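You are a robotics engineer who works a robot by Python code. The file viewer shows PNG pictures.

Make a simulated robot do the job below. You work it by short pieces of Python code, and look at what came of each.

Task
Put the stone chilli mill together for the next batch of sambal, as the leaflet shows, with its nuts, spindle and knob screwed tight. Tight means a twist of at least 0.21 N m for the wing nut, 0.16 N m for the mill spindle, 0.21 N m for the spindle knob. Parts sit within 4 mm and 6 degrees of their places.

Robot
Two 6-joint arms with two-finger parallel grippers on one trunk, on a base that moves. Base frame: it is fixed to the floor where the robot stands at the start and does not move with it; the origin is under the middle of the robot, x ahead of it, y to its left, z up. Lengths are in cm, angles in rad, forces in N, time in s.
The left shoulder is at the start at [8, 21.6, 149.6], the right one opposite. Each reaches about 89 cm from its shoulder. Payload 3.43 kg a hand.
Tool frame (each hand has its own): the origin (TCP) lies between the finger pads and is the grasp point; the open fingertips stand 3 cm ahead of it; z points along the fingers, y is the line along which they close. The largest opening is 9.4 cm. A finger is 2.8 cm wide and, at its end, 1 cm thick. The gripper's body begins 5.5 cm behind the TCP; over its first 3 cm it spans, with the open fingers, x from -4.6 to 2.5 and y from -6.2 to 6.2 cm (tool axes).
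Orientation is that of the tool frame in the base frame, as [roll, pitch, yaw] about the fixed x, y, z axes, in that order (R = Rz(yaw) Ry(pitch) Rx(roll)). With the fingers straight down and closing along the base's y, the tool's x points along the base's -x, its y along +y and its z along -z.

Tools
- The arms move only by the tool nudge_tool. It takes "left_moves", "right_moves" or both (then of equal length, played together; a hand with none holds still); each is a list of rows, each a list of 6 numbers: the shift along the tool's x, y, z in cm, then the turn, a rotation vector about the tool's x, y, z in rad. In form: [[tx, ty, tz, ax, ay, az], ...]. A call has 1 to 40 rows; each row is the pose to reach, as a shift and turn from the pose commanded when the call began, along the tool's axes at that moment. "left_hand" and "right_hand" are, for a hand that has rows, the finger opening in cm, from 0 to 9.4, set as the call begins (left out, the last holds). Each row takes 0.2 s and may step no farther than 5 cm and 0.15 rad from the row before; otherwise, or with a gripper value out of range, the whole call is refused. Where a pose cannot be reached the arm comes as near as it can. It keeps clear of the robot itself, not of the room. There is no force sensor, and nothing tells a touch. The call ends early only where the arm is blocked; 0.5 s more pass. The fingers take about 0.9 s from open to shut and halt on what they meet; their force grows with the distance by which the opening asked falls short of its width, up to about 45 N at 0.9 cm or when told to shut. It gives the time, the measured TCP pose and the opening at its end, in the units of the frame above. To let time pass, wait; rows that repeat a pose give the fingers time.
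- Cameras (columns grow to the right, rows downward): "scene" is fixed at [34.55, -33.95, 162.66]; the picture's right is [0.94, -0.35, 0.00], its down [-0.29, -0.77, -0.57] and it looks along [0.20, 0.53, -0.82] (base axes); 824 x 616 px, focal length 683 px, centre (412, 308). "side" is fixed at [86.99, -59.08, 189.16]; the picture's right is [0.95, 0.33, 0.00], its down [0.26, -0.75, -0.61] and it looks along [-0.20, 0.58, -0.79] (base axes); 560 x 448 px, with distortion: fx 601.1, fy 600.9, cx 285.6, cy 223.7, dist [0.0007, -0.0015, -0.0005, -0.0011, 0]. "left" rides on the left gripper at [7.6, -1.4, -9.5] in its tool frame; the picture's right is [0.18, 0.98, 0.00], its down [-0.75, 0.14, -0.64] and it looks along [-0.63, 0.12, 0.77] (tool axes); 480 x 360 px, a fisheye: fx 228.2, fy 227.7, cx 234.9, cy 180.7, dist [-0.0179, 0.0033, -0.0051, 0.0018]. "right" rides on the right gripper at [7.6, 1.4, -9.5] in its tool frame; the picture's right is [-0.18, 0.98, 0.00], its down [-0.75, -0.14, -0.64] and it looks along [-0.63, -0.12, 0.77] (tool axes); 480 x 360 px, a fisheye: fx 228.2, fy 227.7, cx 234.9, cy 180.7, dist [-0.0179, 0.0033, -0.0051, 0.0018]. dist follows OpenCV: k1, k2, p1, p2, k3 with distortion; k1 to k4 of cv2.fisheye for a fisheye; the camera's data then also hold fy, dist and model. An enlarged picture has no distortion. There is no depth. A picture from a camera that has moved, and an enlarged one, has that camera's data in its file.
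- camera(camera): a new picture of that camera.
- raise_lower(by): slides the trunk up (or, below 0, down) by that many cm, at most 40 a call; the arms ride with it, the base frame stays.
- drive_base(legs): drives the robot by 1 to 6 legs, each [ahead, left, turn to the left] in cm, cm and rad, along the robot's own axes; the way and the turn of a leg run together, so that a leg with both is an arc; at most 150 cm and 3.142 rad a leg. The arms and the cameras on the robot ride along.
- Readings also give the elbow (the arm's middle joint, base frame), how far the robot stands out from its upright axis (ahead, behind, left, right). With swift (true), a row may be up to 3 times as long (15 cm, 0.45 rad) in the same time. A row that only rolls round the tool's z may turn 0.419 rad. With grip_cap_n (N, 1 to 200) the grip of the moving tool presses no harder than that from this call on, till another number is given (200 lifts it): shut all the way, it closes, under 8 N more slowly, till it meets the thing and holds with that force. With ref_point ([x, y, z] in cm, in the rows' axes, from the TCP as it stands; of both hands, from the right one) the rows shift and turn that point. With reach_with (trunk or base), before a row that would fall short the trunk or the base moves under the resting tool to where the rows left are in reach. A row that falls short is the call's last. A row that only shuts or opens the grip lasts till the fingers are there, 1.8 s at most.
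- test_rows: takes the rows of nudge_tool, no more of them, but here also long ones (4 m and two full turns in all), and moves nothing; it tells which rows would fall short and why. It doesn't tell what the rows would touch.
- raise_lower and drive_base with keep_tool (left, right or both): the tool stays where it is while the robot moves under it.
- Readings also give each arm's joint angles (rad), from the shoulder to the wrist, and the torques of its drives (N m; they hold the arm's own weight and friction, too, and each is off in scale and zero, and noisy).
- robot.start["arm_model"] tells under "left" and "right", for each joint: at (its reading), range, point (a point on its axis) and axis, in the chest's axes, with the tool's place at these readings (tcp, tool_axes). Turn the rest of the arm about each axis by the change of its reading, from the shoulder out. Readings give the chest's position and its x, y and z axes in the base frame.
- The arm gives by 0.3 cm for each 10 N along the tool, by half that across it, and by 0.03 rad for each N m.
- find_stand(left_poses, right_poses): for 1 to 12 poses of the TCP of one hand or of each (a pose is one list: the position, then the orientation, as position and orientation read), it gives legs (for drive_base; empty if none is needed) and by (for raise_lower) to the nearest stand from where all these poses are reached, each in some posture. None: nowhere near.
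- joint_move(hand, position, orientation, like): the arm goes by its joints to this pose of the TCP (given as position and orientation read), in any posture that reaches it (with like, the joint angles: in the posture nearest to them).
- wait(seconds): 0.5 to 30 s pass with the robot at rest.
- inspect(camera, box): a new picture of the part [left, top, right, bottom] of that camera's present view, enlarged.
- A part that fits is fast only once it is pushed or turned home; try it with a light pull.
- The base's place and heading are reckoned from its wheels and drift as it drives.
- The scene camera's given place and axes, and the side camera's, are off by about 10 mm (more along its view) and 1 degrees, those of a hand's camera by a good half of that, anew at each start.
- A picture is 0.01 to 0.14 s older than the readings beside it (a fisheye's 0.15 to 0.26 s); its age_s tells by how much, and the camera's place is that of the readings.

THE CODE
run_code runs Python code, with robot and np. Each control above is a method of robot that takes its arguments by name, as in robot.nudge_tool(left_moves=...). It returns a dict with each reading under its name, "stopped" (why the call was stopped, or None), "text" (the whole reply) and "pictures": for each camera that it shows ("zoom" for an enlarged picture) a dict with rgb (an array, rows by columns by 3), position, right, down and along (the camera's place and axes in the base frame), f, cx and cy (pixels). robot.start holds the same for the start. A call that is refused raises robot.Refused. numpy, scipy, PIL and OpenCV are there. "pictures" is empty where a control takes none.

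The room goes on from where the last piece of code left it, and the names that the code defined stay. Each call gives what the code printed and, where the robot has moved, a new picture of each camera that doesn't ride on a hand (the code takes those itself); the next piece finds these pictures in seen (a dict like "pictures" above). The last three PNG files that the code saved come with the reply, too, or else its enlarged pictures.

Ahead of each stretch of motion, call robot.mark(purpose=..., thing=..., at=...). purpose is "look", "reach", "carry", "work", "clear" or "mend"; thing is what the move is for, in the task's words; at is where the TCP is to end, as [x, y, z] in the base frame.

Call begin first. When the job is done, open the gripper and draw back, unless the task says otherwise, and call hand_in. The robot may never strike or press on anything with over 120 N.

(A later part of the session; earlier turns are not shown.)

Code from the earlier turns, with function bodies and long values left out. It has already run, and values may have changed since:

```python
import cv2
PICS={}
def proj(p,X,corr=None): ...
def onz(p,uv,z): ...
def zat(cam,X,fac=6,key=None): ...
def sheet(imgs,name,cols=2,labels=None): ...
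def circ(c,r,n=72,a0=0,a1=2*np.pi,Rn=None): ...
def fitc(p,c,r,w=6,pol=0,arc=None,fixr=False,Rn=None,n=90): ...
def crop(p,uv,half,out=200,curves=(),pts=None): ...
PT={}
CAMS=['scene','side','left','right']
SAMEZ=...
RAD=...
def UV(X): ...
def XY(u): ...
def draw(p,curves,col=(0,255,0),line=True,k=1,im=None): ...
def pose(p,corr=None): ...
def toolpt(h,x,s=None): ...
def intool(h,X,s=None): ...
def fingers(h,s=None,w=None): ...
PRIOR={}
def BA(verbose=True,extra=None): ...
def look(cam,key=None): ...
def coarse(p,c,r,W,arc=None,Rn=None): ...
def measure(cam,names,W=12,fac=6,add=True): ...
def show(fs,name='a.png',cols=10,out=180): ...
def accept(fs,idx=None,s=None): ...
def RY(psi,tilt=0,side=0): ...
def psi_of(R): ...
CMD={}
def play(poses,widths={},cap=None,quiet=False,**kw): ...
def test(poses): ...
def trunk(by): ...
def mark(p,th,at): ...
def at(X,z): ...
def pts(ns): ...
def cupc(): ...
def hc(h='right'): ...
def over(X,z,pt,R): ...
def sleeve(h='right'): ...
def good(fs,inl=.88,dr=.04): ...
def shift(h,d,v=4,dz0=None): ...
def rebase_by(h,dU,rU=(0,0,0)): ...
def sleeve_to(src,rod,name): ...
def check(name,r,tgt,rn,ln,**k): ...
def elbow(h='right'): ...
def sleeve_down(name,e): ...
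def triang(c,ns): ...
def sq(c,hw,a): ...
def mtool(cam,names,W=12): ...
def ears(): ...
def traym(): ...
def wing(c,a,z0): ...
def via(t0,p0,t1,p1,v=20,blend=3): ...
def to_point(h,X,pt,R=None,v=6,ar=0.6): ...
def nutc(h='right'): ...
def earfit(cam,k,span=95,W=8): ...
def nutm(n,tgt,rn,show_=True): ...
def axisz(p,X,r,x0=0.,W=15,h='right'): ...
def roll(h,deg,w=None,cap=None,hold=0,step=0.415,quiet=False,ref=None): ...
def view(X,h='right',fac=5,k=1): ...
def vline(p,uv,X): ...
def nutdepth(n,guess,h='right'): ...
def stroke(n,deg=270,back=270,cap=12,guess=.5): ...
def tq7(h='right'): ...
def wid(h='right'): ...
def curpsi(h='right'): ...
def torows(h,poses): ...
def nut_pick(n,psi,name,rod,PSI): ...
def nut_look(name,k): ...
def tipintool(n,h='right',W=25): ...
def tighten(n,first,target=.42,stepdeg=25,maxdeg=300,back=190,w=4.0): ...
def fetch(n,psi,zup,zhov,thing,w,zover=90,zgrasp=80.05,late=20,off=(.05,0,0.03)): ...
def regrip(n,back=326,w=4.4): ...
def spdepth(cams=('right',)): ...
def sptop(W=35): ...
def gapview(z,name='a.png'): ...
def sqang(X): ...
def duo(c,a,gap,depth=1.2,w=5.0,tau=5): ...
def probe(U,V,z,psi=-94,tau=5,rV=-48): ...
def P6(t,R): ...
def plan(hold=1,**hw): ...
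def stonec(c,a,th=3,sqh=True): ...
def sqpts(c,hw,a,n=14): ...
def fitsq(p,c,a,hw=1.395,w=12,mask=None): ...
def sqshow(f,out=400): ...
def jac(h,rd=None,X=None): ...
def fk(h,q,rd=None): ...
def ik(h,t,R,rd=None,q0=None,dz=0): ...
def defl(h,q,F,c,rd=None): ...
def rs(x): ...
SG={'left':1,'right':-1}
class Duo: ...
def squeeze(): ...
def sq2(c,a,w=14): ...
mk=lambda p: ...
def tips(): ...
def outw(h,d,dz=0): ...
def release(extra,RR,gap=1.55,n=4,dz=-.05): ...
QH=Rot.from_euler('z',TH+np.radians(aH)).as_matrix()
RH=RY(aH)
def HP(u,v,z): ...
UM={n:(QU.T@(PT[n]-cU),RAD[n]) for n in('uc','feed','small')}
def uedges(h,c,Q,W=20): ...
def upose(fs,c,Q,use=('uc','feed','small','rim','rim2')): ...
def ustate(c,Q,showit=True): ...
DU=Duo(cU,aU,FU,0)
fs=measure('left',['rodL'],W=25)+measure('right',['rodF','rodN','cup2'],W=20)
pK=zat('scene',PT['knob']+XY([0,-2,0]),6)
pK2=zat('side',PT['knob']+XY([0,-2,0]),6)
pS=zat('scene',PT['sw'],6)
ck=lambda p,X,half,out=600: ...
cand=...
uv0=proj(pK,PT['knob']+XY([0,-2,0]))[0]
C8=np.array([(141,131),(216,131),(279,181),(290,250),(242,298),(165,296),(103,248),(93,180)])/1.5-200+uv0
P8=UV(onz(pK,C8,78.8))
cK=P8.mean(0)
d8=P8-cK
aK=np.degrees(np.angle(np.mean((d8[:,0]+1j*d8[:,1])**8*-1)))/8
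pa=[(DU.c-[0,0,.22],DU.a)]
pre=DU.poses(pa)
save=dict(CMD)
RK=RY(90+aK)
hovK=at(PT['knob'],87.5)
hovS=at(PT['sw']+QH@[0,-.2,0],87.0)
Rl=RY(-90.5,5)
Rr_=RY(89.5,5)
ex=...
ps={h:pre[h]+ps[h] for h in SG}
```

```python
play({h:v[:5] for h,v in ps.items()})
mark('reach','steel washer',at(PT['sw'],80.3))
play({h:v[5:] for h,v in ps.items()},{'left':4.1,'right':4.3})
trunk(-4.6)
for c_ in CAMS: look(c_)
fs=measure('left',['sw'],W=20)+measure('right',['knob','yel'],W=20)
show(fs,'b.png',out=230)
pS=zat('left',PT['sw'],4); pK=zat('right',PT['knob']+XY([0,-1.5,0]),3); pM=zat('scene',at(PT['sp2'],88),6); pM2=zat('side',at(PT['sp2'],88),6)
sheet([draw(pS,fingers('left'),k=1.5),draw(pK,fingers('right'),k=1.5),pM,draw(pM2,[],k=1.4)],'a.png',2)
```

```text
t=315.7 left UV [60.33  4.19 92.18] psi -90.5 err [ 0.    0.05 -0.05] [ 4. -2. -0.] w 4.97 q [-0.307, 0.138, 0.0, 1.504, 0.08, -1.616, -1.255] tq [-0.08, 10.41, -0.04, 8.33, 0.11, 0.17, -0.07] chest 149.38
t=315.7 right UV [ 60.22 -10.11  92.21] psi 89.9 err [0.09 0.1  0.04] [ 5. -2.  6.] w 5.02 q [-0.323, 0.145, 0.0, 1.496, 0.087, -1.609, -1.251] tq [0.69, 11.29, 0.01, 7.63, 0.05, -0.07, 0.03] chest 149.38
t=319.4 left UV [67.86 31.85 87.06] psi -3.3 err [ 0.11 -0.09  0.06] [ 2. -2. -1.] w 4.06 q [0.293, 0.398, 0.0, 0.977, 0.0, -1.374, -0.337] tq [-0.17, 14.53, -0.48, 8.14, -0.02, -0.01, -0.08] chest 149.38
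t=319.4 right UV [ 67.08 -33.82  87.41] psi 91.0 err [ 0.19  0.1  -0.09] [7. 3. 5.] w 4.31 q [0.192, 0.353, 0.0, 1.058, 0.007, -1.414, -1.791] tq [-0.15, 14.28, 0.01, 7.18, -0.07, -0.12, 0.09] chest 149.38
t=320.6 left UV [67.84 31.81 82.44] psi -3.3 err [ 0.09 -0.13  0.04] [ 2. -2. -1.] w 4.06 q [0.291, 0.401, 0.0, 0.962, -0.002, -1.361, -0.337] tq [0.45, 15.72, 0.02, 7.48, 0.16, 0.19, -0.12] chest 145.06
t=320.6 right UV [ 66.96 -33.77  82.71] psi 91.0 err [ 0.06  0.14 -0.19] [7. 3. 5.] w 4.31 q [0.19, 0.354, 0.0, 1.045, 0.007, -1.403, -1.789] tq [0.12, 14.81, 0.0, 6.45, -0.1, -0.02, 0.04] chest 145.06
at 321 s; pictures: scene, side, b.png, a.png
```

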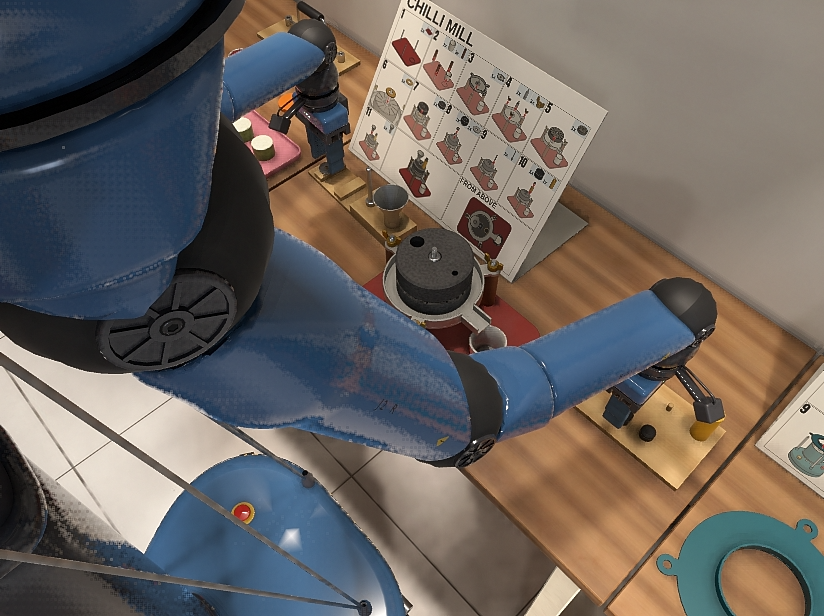

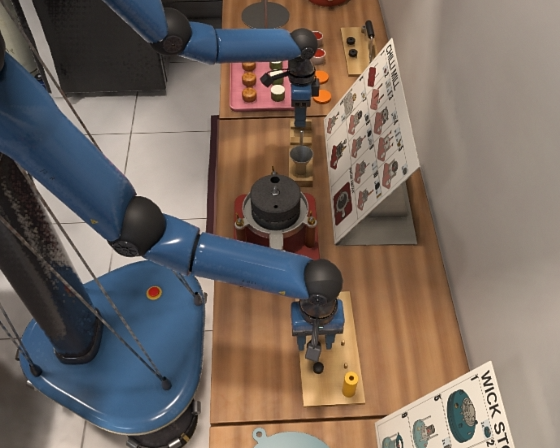

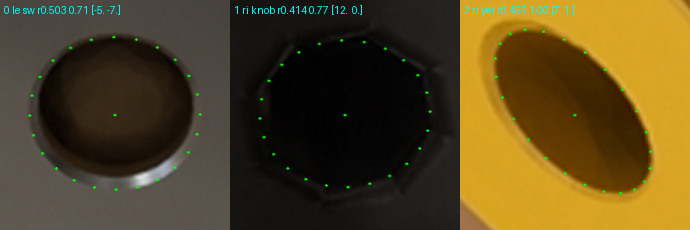

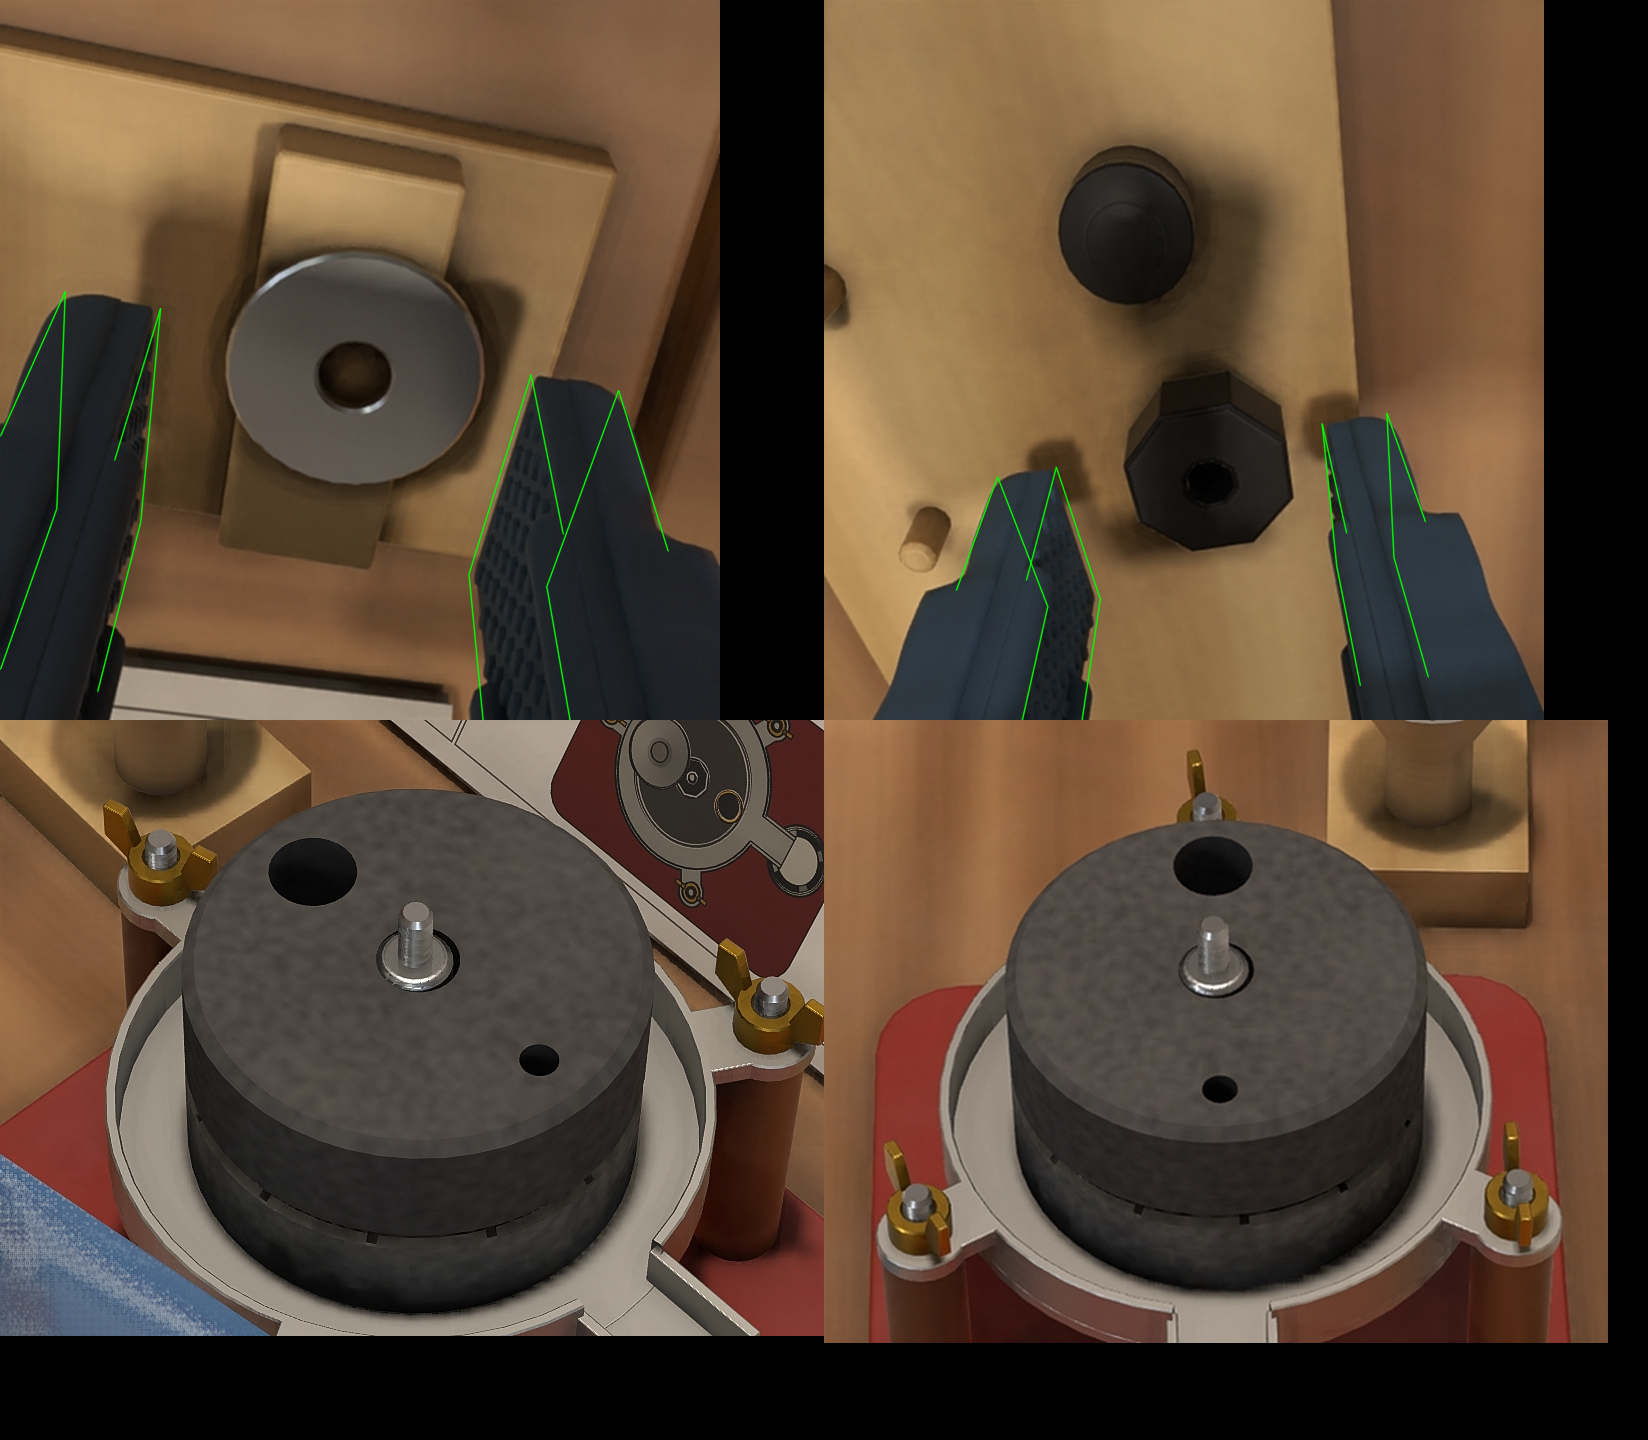

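```python
accept(fs,[0,2],s=.7); accept(fs,[1],s=1.2)
Q2=DU.Q(-.3); c2=XY([60.24,-3.05,90.55])
for n in('feed','small'): PT[n+'2']=c2+Q2@UM[n][0]; RAD[n+'2']=RAD[n]
SAMEZ.append(['feed2','small2'])
f4=measure('scene',['feed2','small2','sp2','rodL','rodF'],W=12)+measure('side',['feed2','small2','sp2','rodL','rodF','rodN'],W=12)
accept(f4,good(f4,.8),s=.6); BA(False); hc('left'); hc('right'); pts(['feed2','small2','sp2','sw','knob','yel'])
d_=UV(PT['feed2']-PT['small2']); print('stone angle',np.degrees(np.arctan2(-d_[0],d_[1])))
f=fitc(pS,PT['sw'],1.45,w=6); print('sw outer',UV(f['c']),f['r'],f['inl'])
for n,u in [('n-',(272,152)),('n+',(466,190)),('f-',(219,543)),('f+',(371,569))]: print(n,((onz(pS,np.array(u)/1.5,77.62)-PT['sw'])@QH).round(2))
pC=zat('right',XY([67.2,-38,78.2]),6); pC2=zat('scene',XY([67.2,-38,78.2]),6); pC3=zat('side',XY([67.2,-38,78.2]),6); pKK=zat('right',PT['knob'],5)
br=lambda p,g=.55:(255*(p['rgb']/255.)**g).astype(np.uint8)
pC['rgb0']=pC['rgb']
sheet([cv2.resize(br(pC),None,fx=1.9,fy=1.9,interpolation=cv2.INTER_CUBIC),cv2.resize(br(pKK),None,fx=1.9,fy=1.9,interpolation=cv2.INTER_CUBIC)],'a.png',2)
show(f4,'b.png',cols=11,out=170)
```

```text
hand-cmd left [ 0.091 -0.114  0.107] [ 2.7 -1.8 -0.9]
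hand-cmd right [ 0.145  0.105 -0.159] [6.4 2.1 5. ]
feed2 UV [60.284  0.51  90.596] [0.02  0.033 0.041]
small2 UV [60.225 -7.087 90.596] [0.02  0.031 0.041]
sp2 UV [60.206 -3.014 92.281] [0.016 0.022 0.03 ]
sw UV [67.764 32.128 77.895] [0.027 0.03  0.039]
knob UV [ 66.894 -33.907  78.84 ] [0.023 0.022 0.032]
yel UV [ 73.126 -42.742  83.097] [0.025 0.025 0.032]
stone angle -0.4505156567264142
sw outer [67.753 32.14  77.895] 1.5693569762299386 0.6888888888888889
n- [-2.48 -1.41 -0.28]
n+ [-2.47  0.83 -0.28]
f- [ 3.03 -1.38 -0.28]
f+ [ 3.07  0.81 -0.28]
at 321 s; pictures: a.png, b.png
```

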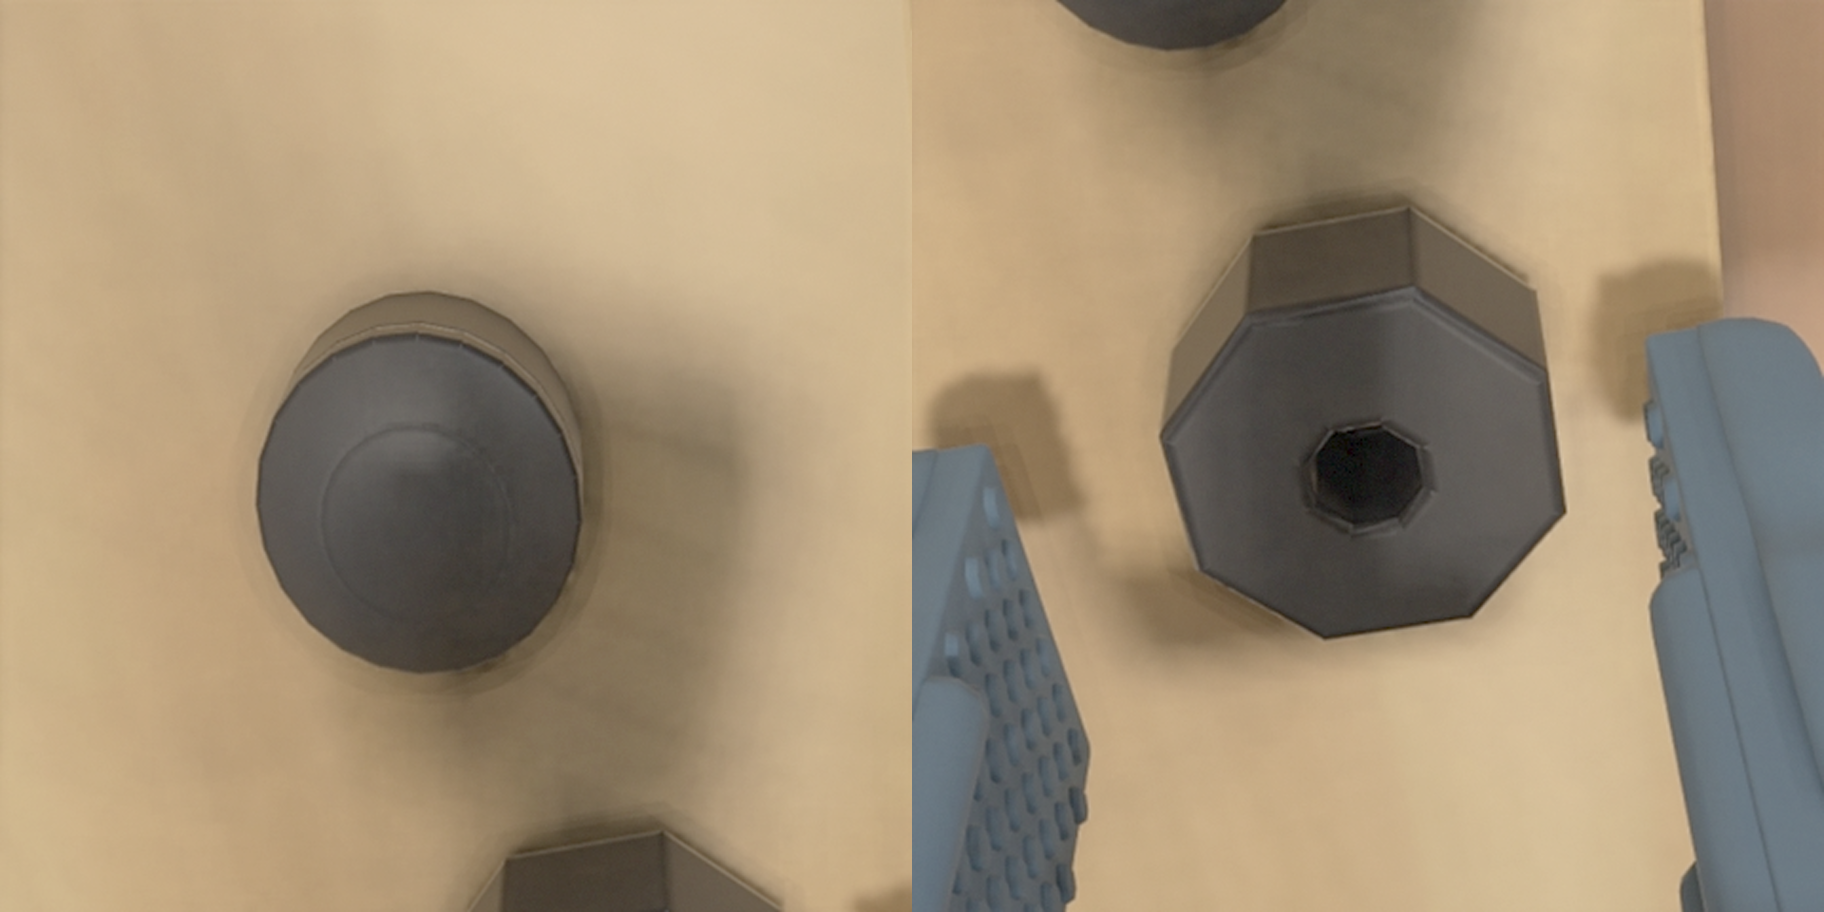

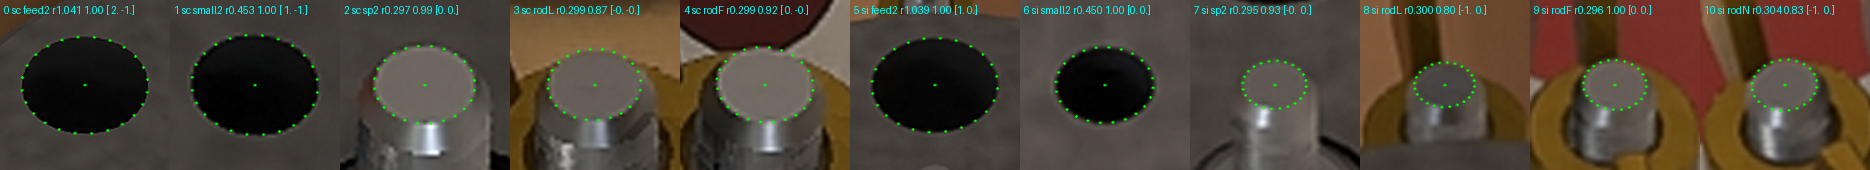

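```python
top=onz(pKK,np.array([1412-912,287])/1.9,78.8); print('knob corner',UV(top),'bottom z',vline(pKK,np.array([1408-912,208])/1.9,top)[2])
C8=(np.array([(1250,315),(1412,285),(1545,372),(1566,511),(1473,617),(1326,640),(1198,570),(1161,437)])-[912,0])/1.9
P8=UV(onz(pKK,C8,78.8)); cK=P8.mean(0); d8=P8-cK; aK=np.degrees(np.angle(np.mean((d8[:,0]+1j*d8[:,1])**8*-1)))/8; print(cK,np.hypot(d8[:,0],d8[:,1]).round(2),aK)
# cap: rim of the dome from three cameras
cc=XY([67.2,-38,78.2]); ob=[]
for p,uv in((pC,np.array([419,503])/1.9),):
    print('cap rim on z',[UV(onz(p,uv,z)).round(2) for z in(77.8,78.1,78.4)])
wl=to_point('left',at(PT['sw']+QH@[0,-.22,0],77.42),[0,0,3],RH,5,ar=.5)
wr=to_point('right',at(XY(cK)*.5+PT['knob']*.5,77.37),[0,0,3],RY(90+aK),5,ar=.6)
ps=plan(left=[(at(wl[0],81.6),wl[1],4,.3),wl],right=[(at(wr[0],82.2),wr[1],4,.3),wr]); print(len(ps['left']),test(ps))
play(ps,{'left':4.5})
play({h:[CMD[h]] for h in SG},{'left':0,'right':0})
for c_ in SG: look(c_)
pS=zat('left',toolpt('left',[0,0,2.5]),5); pKK=zat('right',toolpt('right',[0,0,1.5]),4)
sheet([cv2.resize(pS['rgb'],None,fx=1.6,fy=1.6,interpolation=cv2.INTER_CUBIC),cv2.resize(br(pKK),None,fx=1.6,fy=1.6,interpolation=cv2.INTER_CUBIC)],'a.png',2)
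```

```text
knob corner [ 66.336 -35.336  78.8  ] bottom z 77.52229365680721
[ 66.884 -33.902  78.8  ] [1.53 1.55 1.52 1.53 1.54 1.54 1.54 1.53] 1.3532995253143707
cap rim on z [array([ 67.56, -37.97,  77.8 ]), array([ 67.52, -38.05,  78.1 ]), array([ 67.48, -38.13,  78.4 ])]
5 every row is in reach
t=321.9 left UV [67.62 31.88 80.36] psi -3.3 err [-0.03 -0.14  0.05] [ 4. -3. -1.] w 4.48 q [0.293, 0.431, 0.0, 0.84, -0.002, -1.271, -0.339] tq [0.0, 14.63, -0.13, 7.48, 0.1, 0.03, -0.05] chest 145.06
t=321.9 right UV [ 66.9  -33.84  80.52] psi 91.5 err [ 0.16  0.18 -0.01] [ 4. -4.  5.] w 4.31 q [0.19, 0.374, 0.0, 0.941, 0.002, -1.309, -1.798] tq [-0.35, 14.33, -0.23, 7.28, -0.06, -0.22, 0.03] chest 145.06
t=322.9 left UV [67.66 31.89 80.39] psi -3.3 err [ 0.   -0.13  0.08] [ 4. -3. -1.] w 3.04 q [0.293, 0.435, 0.0, 0.836, -0.002, -1.269, -0.339] tq [0.33, 14.43, -0.14, 7.26, 0.03, 0.16, -0.16] chest 145.06
t=322.9 right UV [ 66.83 -33.89  80.46] psi 91.5 err [ 0.08  0.13 -0.07] [ 6. -2.  5.] w 2.75 q [0.192, 0.374, 0.0, 0.942, 0.002, -1.311, -1.799] tq [0.45, 14.24, -0.21, 6.7, -0.14, -0.1, 0.08] chest 145.06
at 323 s; pictures: scene, side, a.png
```

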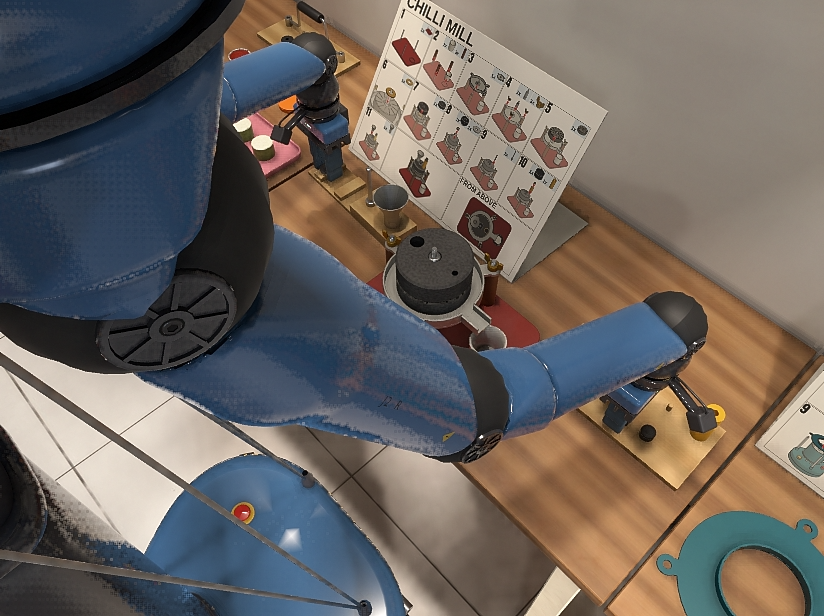

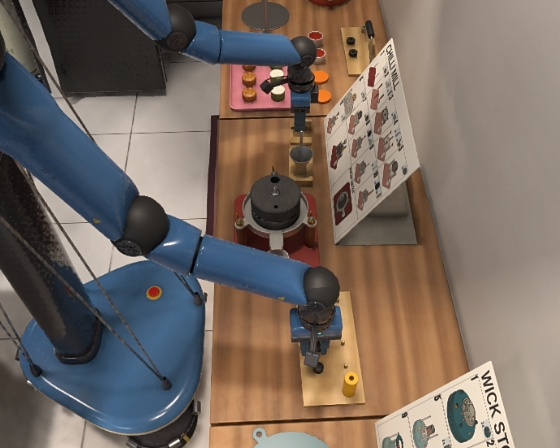

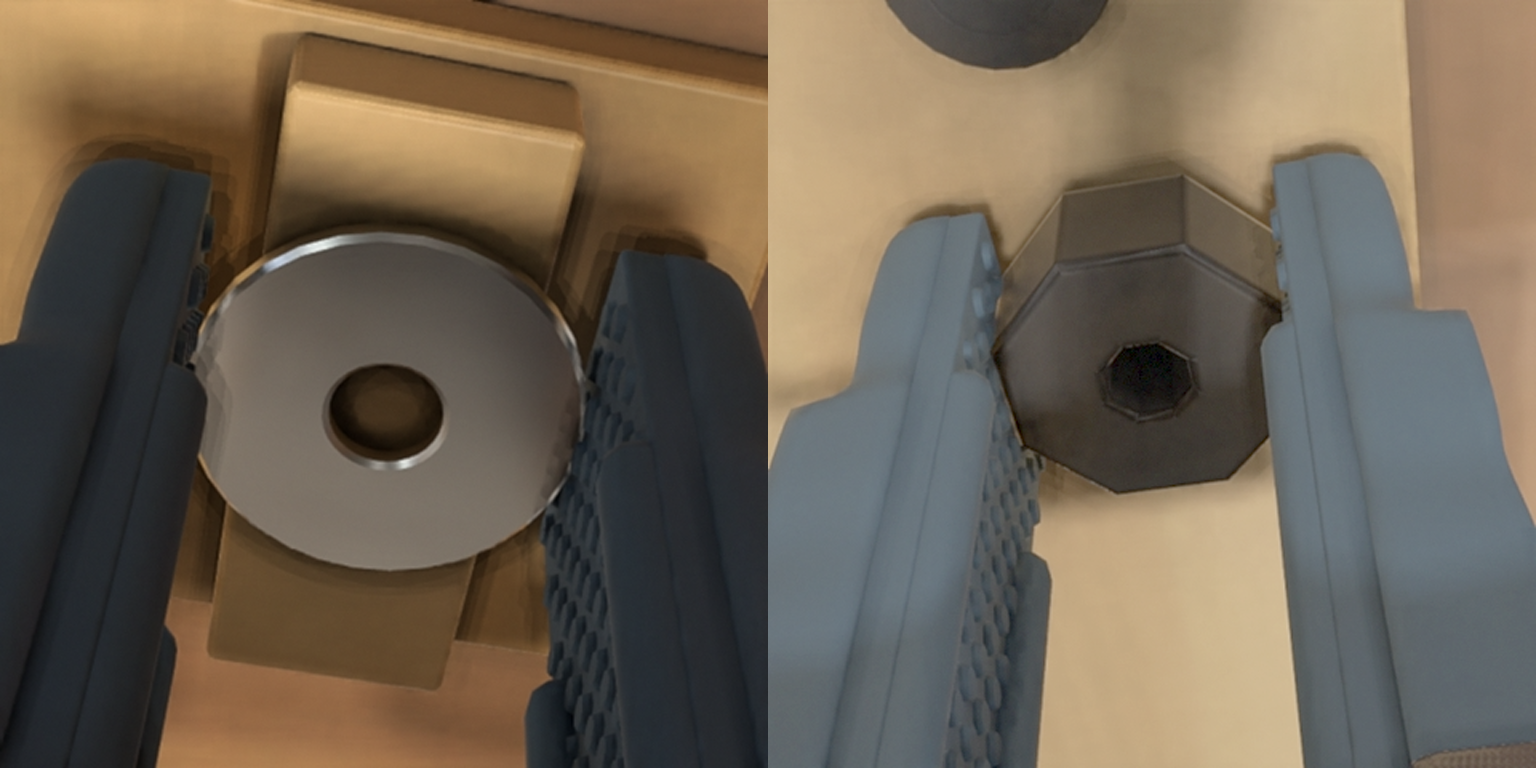

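```python
Xw=at(toolpt('left',[0,0,2.5]),PT['sw'][2]); g=fitc(pS,coarse(pS,Xw,.5,25),.5,w=4); f=fitc(pS,g['c'],1.53,w=5)
print(intool('left',f['c']),f['r'],f['inl'],intool('left',g['c']),g['r'],g['inl'])
PT['@Lsw']=intool('left',g['c']); RAD['@Lsw']=.5; PRIOR['@Lsw']=(PT['@Lsw'].copy(),.08)
Rp=RY(-90); t,R=CMD['left']
mark('carry','steel washer',over(PT['sp2'],91.15,PT['@Lsw'],Rp))
w1=to_point('left',at(PT['sp2'],94.2),PT['@Lsw'],Rp,18,ar=.3); w2=to_point('left',at(PT['sp2'],93.2),PT['@Lsw'],Rp,4,ar=.3)
up=at(t+XY([-.6,-1.5,0]),93.0)
ps=plan(left=[(up,R,18,4),(w1[0],w1[1],19,.7),w2]); print(len(ps['left']),test(ps))
for l in ps['left']: print(UV(l[0]).round(1),round(psi_of(l[1])),end=' | ')
play(ps)
for c_ in CAMS: look(c_)
pp={c_:zat(c_,toolpt('left',PT['@Lsw']),6 if c_!='left' else 5) for c_ in ('left','scene','side')}
sheet([draw(pp[c_],[circ(toolpt('left',PT['@Lsw']),1.55),circ(PT['sp2'],.3)],k={'left':1.5,'scene':1,'side':1.4}[c_]) for c_ in pp],'a.png',2)
```

```text
[-0.166  0.009  2.481] 1.5653085144581058 0.7666666666666667 [-0.157 -0.019  2.481] 0.48891891273636234 0.5444444444444444
19 every row is in reach
[67.6 31.9 81.1] -3 | [67.5 31.6 83.6] -3 | [67.3 31.2 87. ] -3 | [67.2 30.7 90.4] -3 | [66.7 28.8 92.8] -5 | [66.3 27.  93.4] -12 | [65.7 24.2 93.7] -20 | [65.2 21.3 94. ] -27 | [64.6 18.5 94.3] -35 | [64.  15.6 94.6] -42 | [63.4 12.7 94.9] -50 | [62.8  9.9 95.2] -57 | [62.2  7.  95.6] -65 | [61.6  4.2 95.9] -72 | [61.   1.3 96.2] -80 | [60.4 -1.4 96.5] -87 | [60.2 -2.6 96.3] -90 | [60.2 -2.7 95.6] -90 | [60.2 -2.7 95.6] -90 | t=327.0 left UV [60.29 -2.83 95.58] psi -89.5 err [ 0.11 -0.15 -0.04] [1. 1. 8.] w 3.04 q [-0.494, 0.248, 0.0, 1.606, 0.0, -1.854, -1.059] tq [0.26, 12.8, -0.53, 7.45, 0.05, 0.19, -0.12] chest 145.06
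at 327 s; pictures: scene, side, a.png
```

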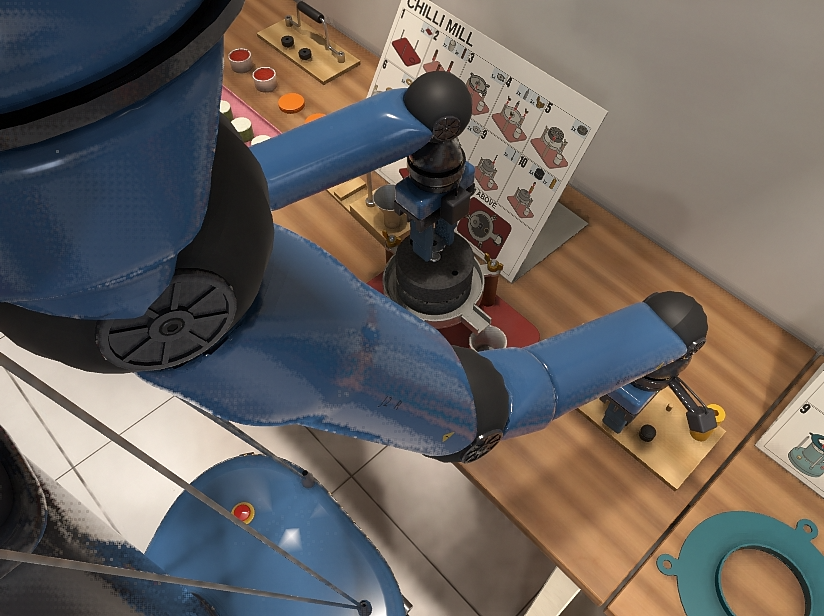

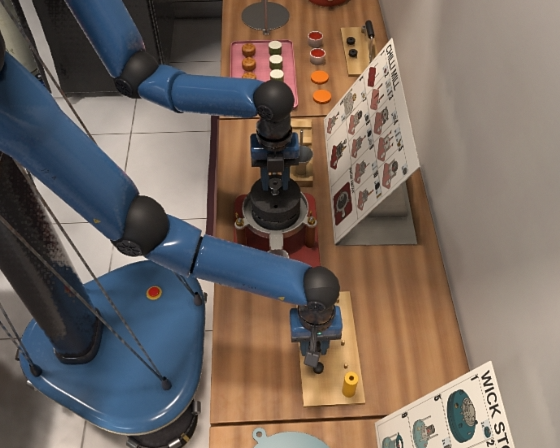

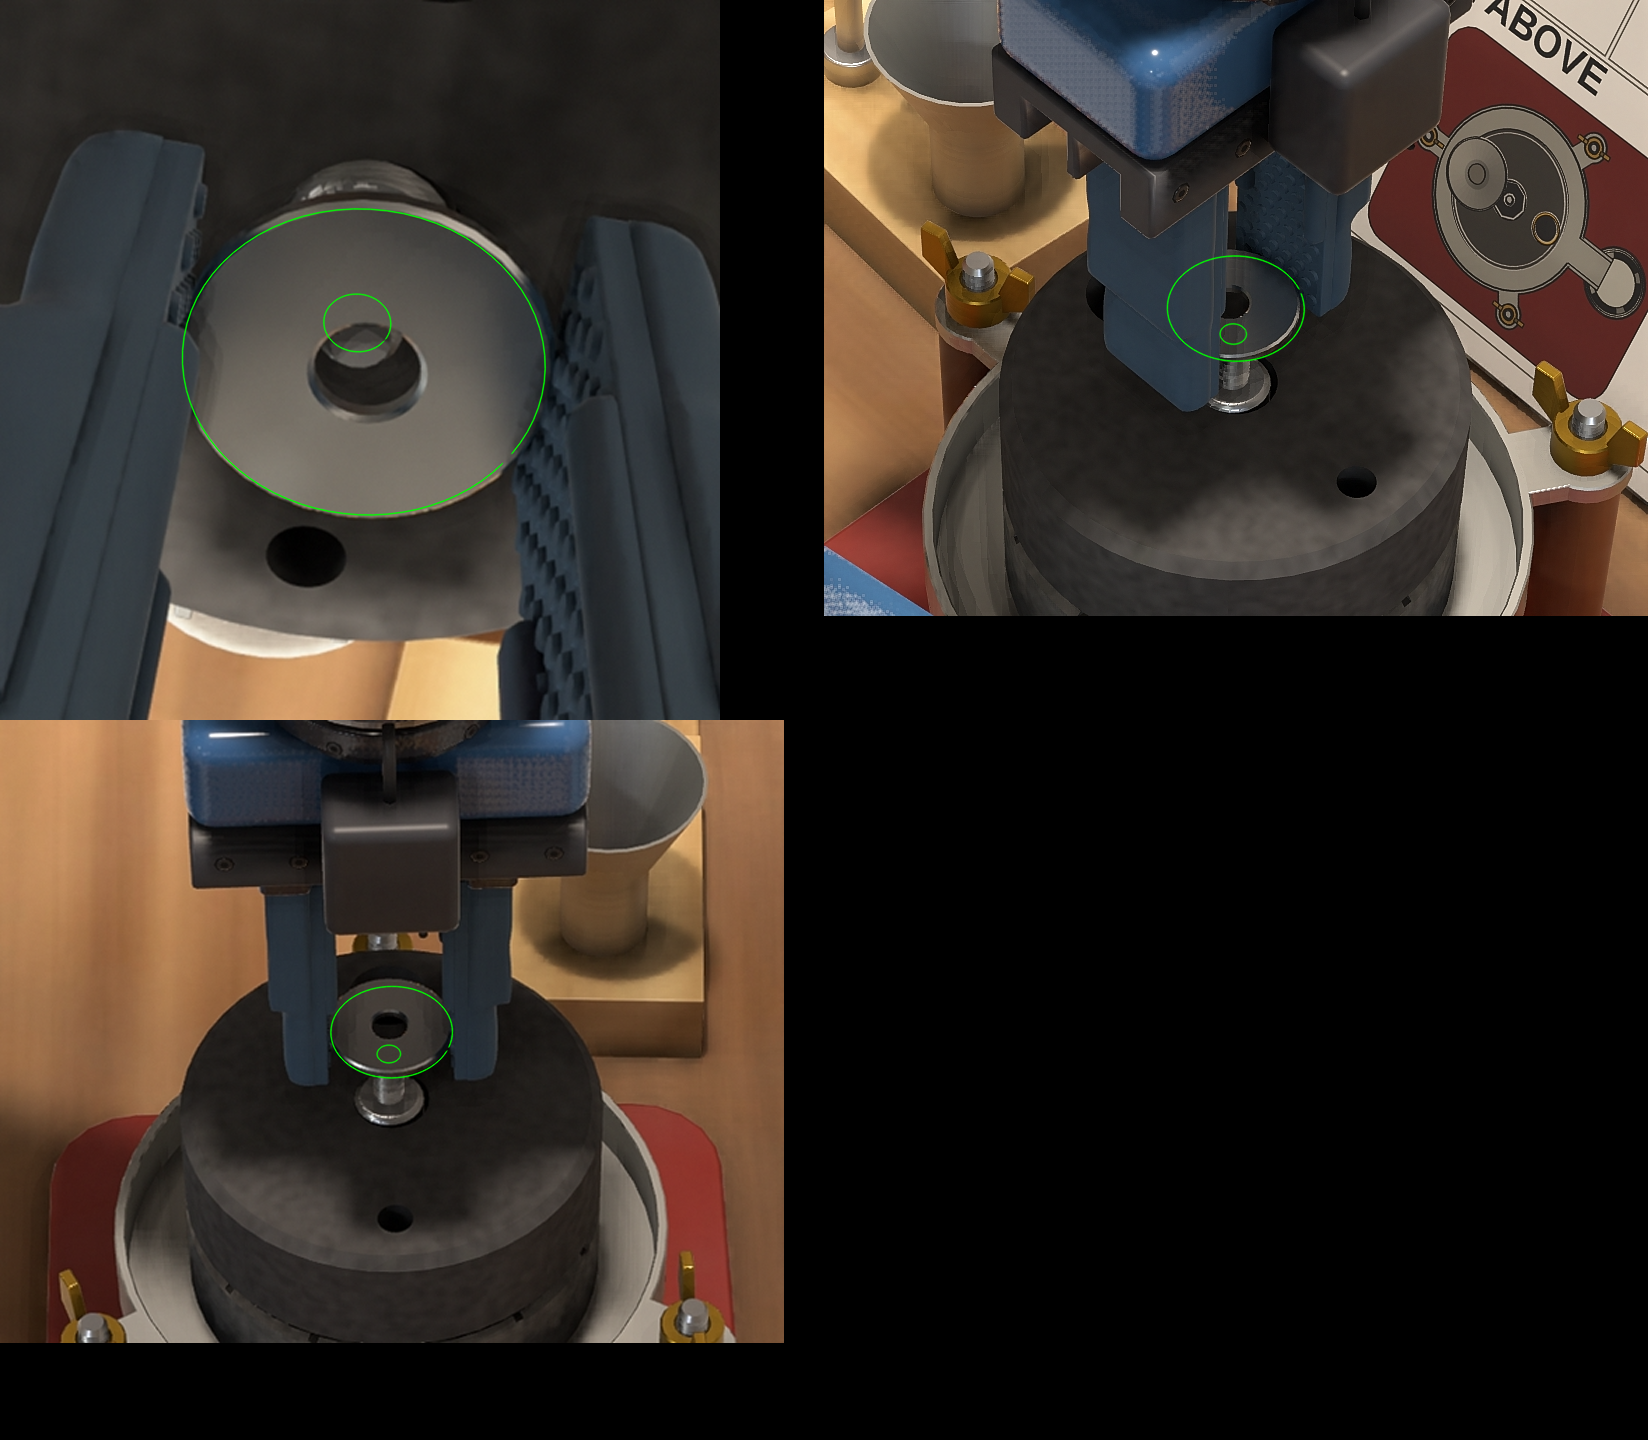

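```python
fs=measure('left',['small2','feed2','rodL'],W=20)
X=toolpt('left',PT['@Lsw']); f2=[]
for c_ in('left','side','scene'):
    p=pp[c_]; c0=coarse(p,X,1.53,12) if c_!='scene' else X+[0,0,.2]
    f=fitc(p,c0,1.53,w=3,arc=None if c_!='scene' else (-1.2,2.0),fixr=(c_=='scene')); f['n']='@Lsw'; f['d']=f['uv']-proj(p,X)[0]; f2.append(f)
    if c_!='scene':
        f=fitc(p,f['c'],.49,w=2.5); f['n']='@Lsw'; f['d']=f['uv']-proj(p,X)[0]; f2.append(f)
show(fs+f2,'a.png',out=230)
```

```text
at 327 s; pictures: a.png
```

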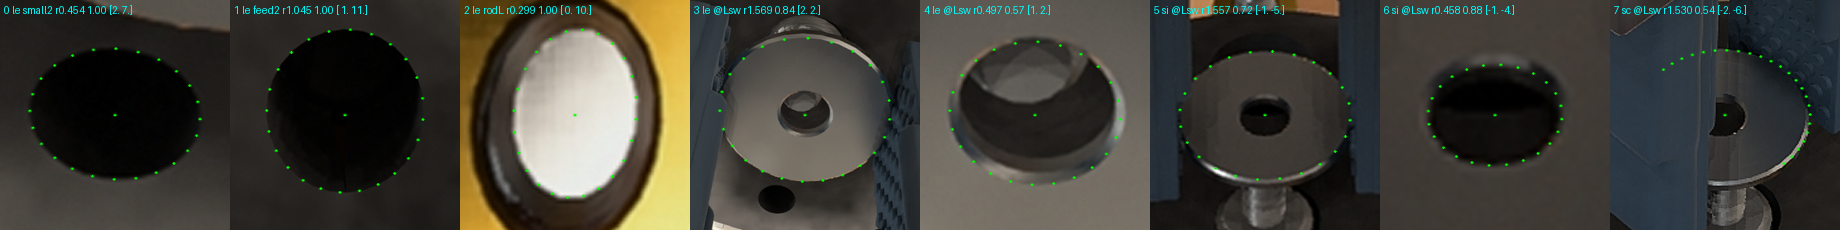

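```python
accept(fs,s=.6); accept(f2,[0,2,4],s=1.0); BA(False); hc('left')
X=toolpt('left',PT['@Lsw']); print(UV(X),UV(PT['sp2']),PT['@Lsw'])
e=at(PT['sp2'],0)-at(X,0); print('corr',UV(e))
t,R=CMD['left']; dz=90.66-toolpt('left',[0,0,3])[2]; print(dz)
ps=plan(left=[(t+e+[0,0,-.3],R,1.5,.1),(t+e+[0,0,dz],R,2.5)]); print(len(ps['left'])); play(ps)
for c_ in CAMS: look(c_)
pp={c_:zat(c_,toolpt('left',PT['@Lsw']),6 if c_!='left' else 5) for c_ in ('left','side')}
sheet([draw(pp[c_],[circ(toolpt('left',PT['@Lsw']),1.55),circ(PT['sp2'],.3)],k=1.5) for c_ in pp],'a.png',2)
```

```text
hand-cmd left [ 0.092 -0.044 -0.015] [1.  0.6 5.1]
[60.272 -2.853 93.193] [60.204 -3.017 92.278] [-0.129  0.007  2.41 ]
corr [-0.068 -0.163  0.   ]
-1.9428860134973718
6
t=328.3 left UV [60.24 -3.06 93.78] psi -89.5 err [ 0.13 -0.22  0.1 ] [1. 1. 8.] w 3.04 q [-0.497, 0.243, 0.0, 1.553, 0.0, -1.798, -1.054] tq [0.4, 12.05, -0.22, 6.94, 0.15, 0.21, -0.06] chest 145.07
at 328 s; pictures: scene, side, a.png
```

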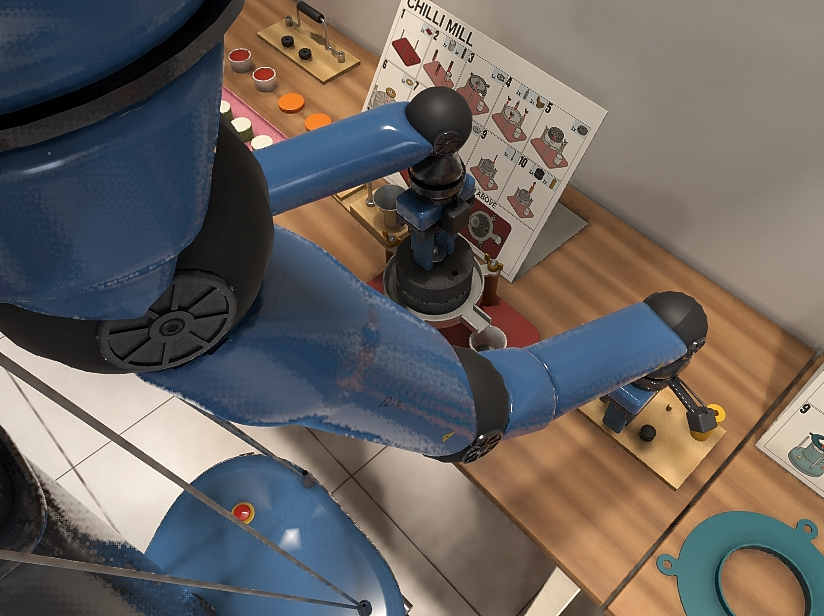

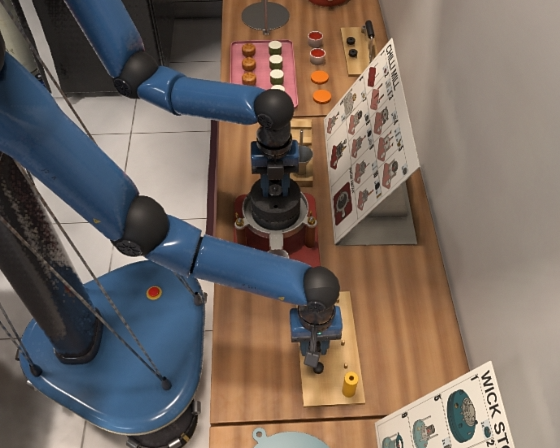

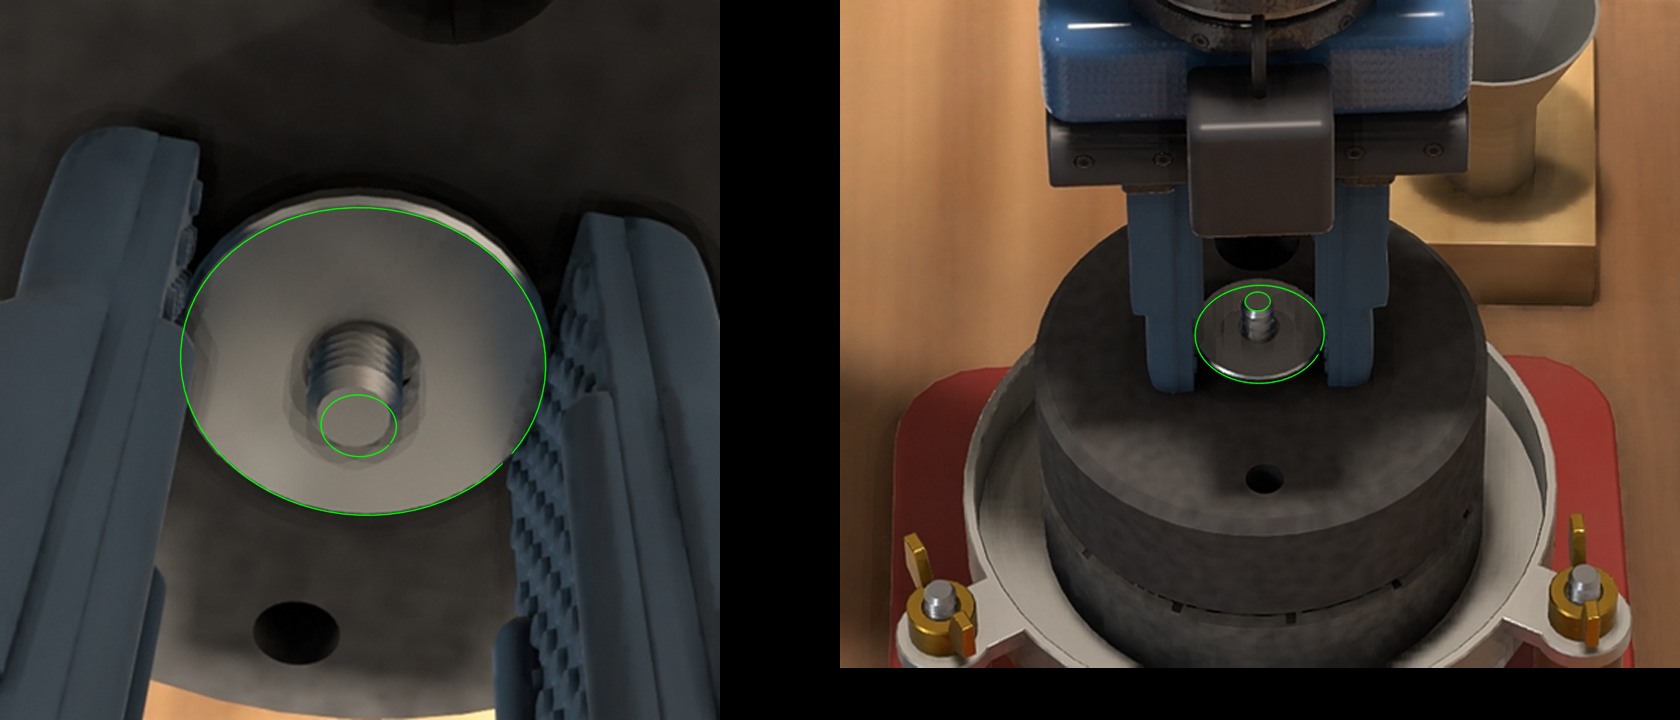

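```python
# knob in the right hand (from the picture taken after the grasp)
C8=(np.array([(1056,264),(1184,243),(1284,312),(1228,479),(1117,493),(1026,447),(995,352)])-[768,0])/1.6
zk=toolpt('right',[0,0,1.6],pKK['stop'])[2]
def octfit(x):
    ang=np.radians(x[3]+22.5+45*np.array([5,4,3,1,0,7,6]))
    return None
Pk=intool('right',onz(pKK,C8,78.8),pKK['stop']); 
A=np.c_[2*Pk[:,:2],np.ones(7)]; so=np.linalg.lstsq(A,(Pk[:,:2]**2).sum(1),rcond=None)[0]; print('knob centre in tool',so[:2],'r',np.sqrt(so[2]+so[:2]@so[:2]),'z',Pk[:,2].mean())
g=fitc(pKK,toolpt('right',[so[0],so[1],Pk[:,2].mean()-.04],pKK['stop']),.42,w=3); print(intool('right',g['c'],pKK['stop']),g['r'],g['inl'])
PT['@Rk']=np.array([so[0],so[1],Pk[:,2].mean()-.04]); RAD['@Rk']=.42; PRIOR['@Rk']=(PT['@Rk'].copy(),.05)
mark('clear','steel washer',CMD['left'][0]+[0,0,3])
t,R=CMD['left']; play({'left':[(t-[0,0,.12],R)]*3},{'left':3.9})
look('left'); look('side'); sheet([zat('left',at(PT['sp2'],91),5),zat('side',at(PT['sp2'],91),6)],'a.png',2)
t,R=CMD['left']; Rp=RY(-90)
hovP=at(PT['pin'],90.6)
wl=[(at(t,97.0),R,12,1.2),(XY([64.5,11,95.5]),Rp,20,4),(hovP,Rp,16)]
tr,Rr0=CMD['right']; PSK=181
kb=PT['@Rk']+[0,0,1.94]
w1=to_point('right',at(PT['sp2'],93.9),kb,RY(PSK),18,ar=.3); w2=to_point('right',at(PT['sp2'],92.8),kb,RY(PSK),4,ar=.3)
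wr=[(at(tr,83.2),Rr0,7,.8),(at(tr+XY([-1.5,6,0]),93),RY(115),18,4),(w1[0],w1[1],19,.7),w2]
pl=plan(left=wl)['left']; pr=plan(right=wr)['right']; n=max(len(pl),len(pr)); pl+=[pl[-1]]*(n-len(pl)); pr+=[pr[-1]]*(n-len(pr)); ps={'left':pl,'right':pr}
print(n,test(ps))
for l,r in zip(pl,pr): print(UV(l[0]).round(1),UV(r[0]).round(1),round(psi_of(r[1])))
```

```text
knob centre in tool [ 0.082 -0.016] r 1.5176692909892946 z 1.6095196376173038
[ 0.084 -0.019  1.57 ] 0.41366514308530694 0.7666666666666667
t=329.0 left UV [60.27 -3.08 93.78] psi -90.0 err [ 0.17 -0.24  0.22] [ 2. -0. -1.] w 3.84 q [-0.497, 0.244, 0.0, 1.552, 0.0, -1.796, -1.063] tq [0.08, 10.03, -0.24, 6.53, 0.08, 0.12, -0.09] chest 145.07
17 every row is in reach
[60.1 -2.8 94.4] [ 66.7 -34.   81.4] 91
[60.2 -2.6 96.6] [ 66.7 -34.   82.8] 91
[61.2  0.8 96.6] [ 66.5 -33.   84.9] 95
[62.4  4.4 96.2] [ 66.  -31.1  87.9] 103
[63.6  8.1 95.8] [ 65.5 -29.2  90.9] 110
[64.6 11.4 95. ] [ 65.  -26.7  92.9] 116
[65.6 14.3 93.7] [ 64.5 -24.5  93.6] 124
[66.4 16.9 92.2] [ 63.9 -21.6  94.2] 132
[67.1 18.9 91. ] [ 63.3 -18.7  94.7] 140
[67.3 19.7 90.6] [ 62.7 -15.8  95.2] 147
[67.3 19.7 90.6] [ 62.1 -12.9  95.7] 155
[67.3 19.7 90.6] [ 61.5 -10.   96.3] 163
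[67.3 19.7 90.6] [60.9 -7.1 96.8] 171
[67.3 19.7 90.6] [60.3 -4.3 97.3] 178
[67.3 19.7 90.6] [60.1 -3.2 97.1] -179
[67.3 19.7 90.6] [60.1 -3.2 96.4] -179
[67.3 19.7 90.6] [60.1 -3.2 96.4] -179
at 329 s; pictures: scene, side, a.png
```

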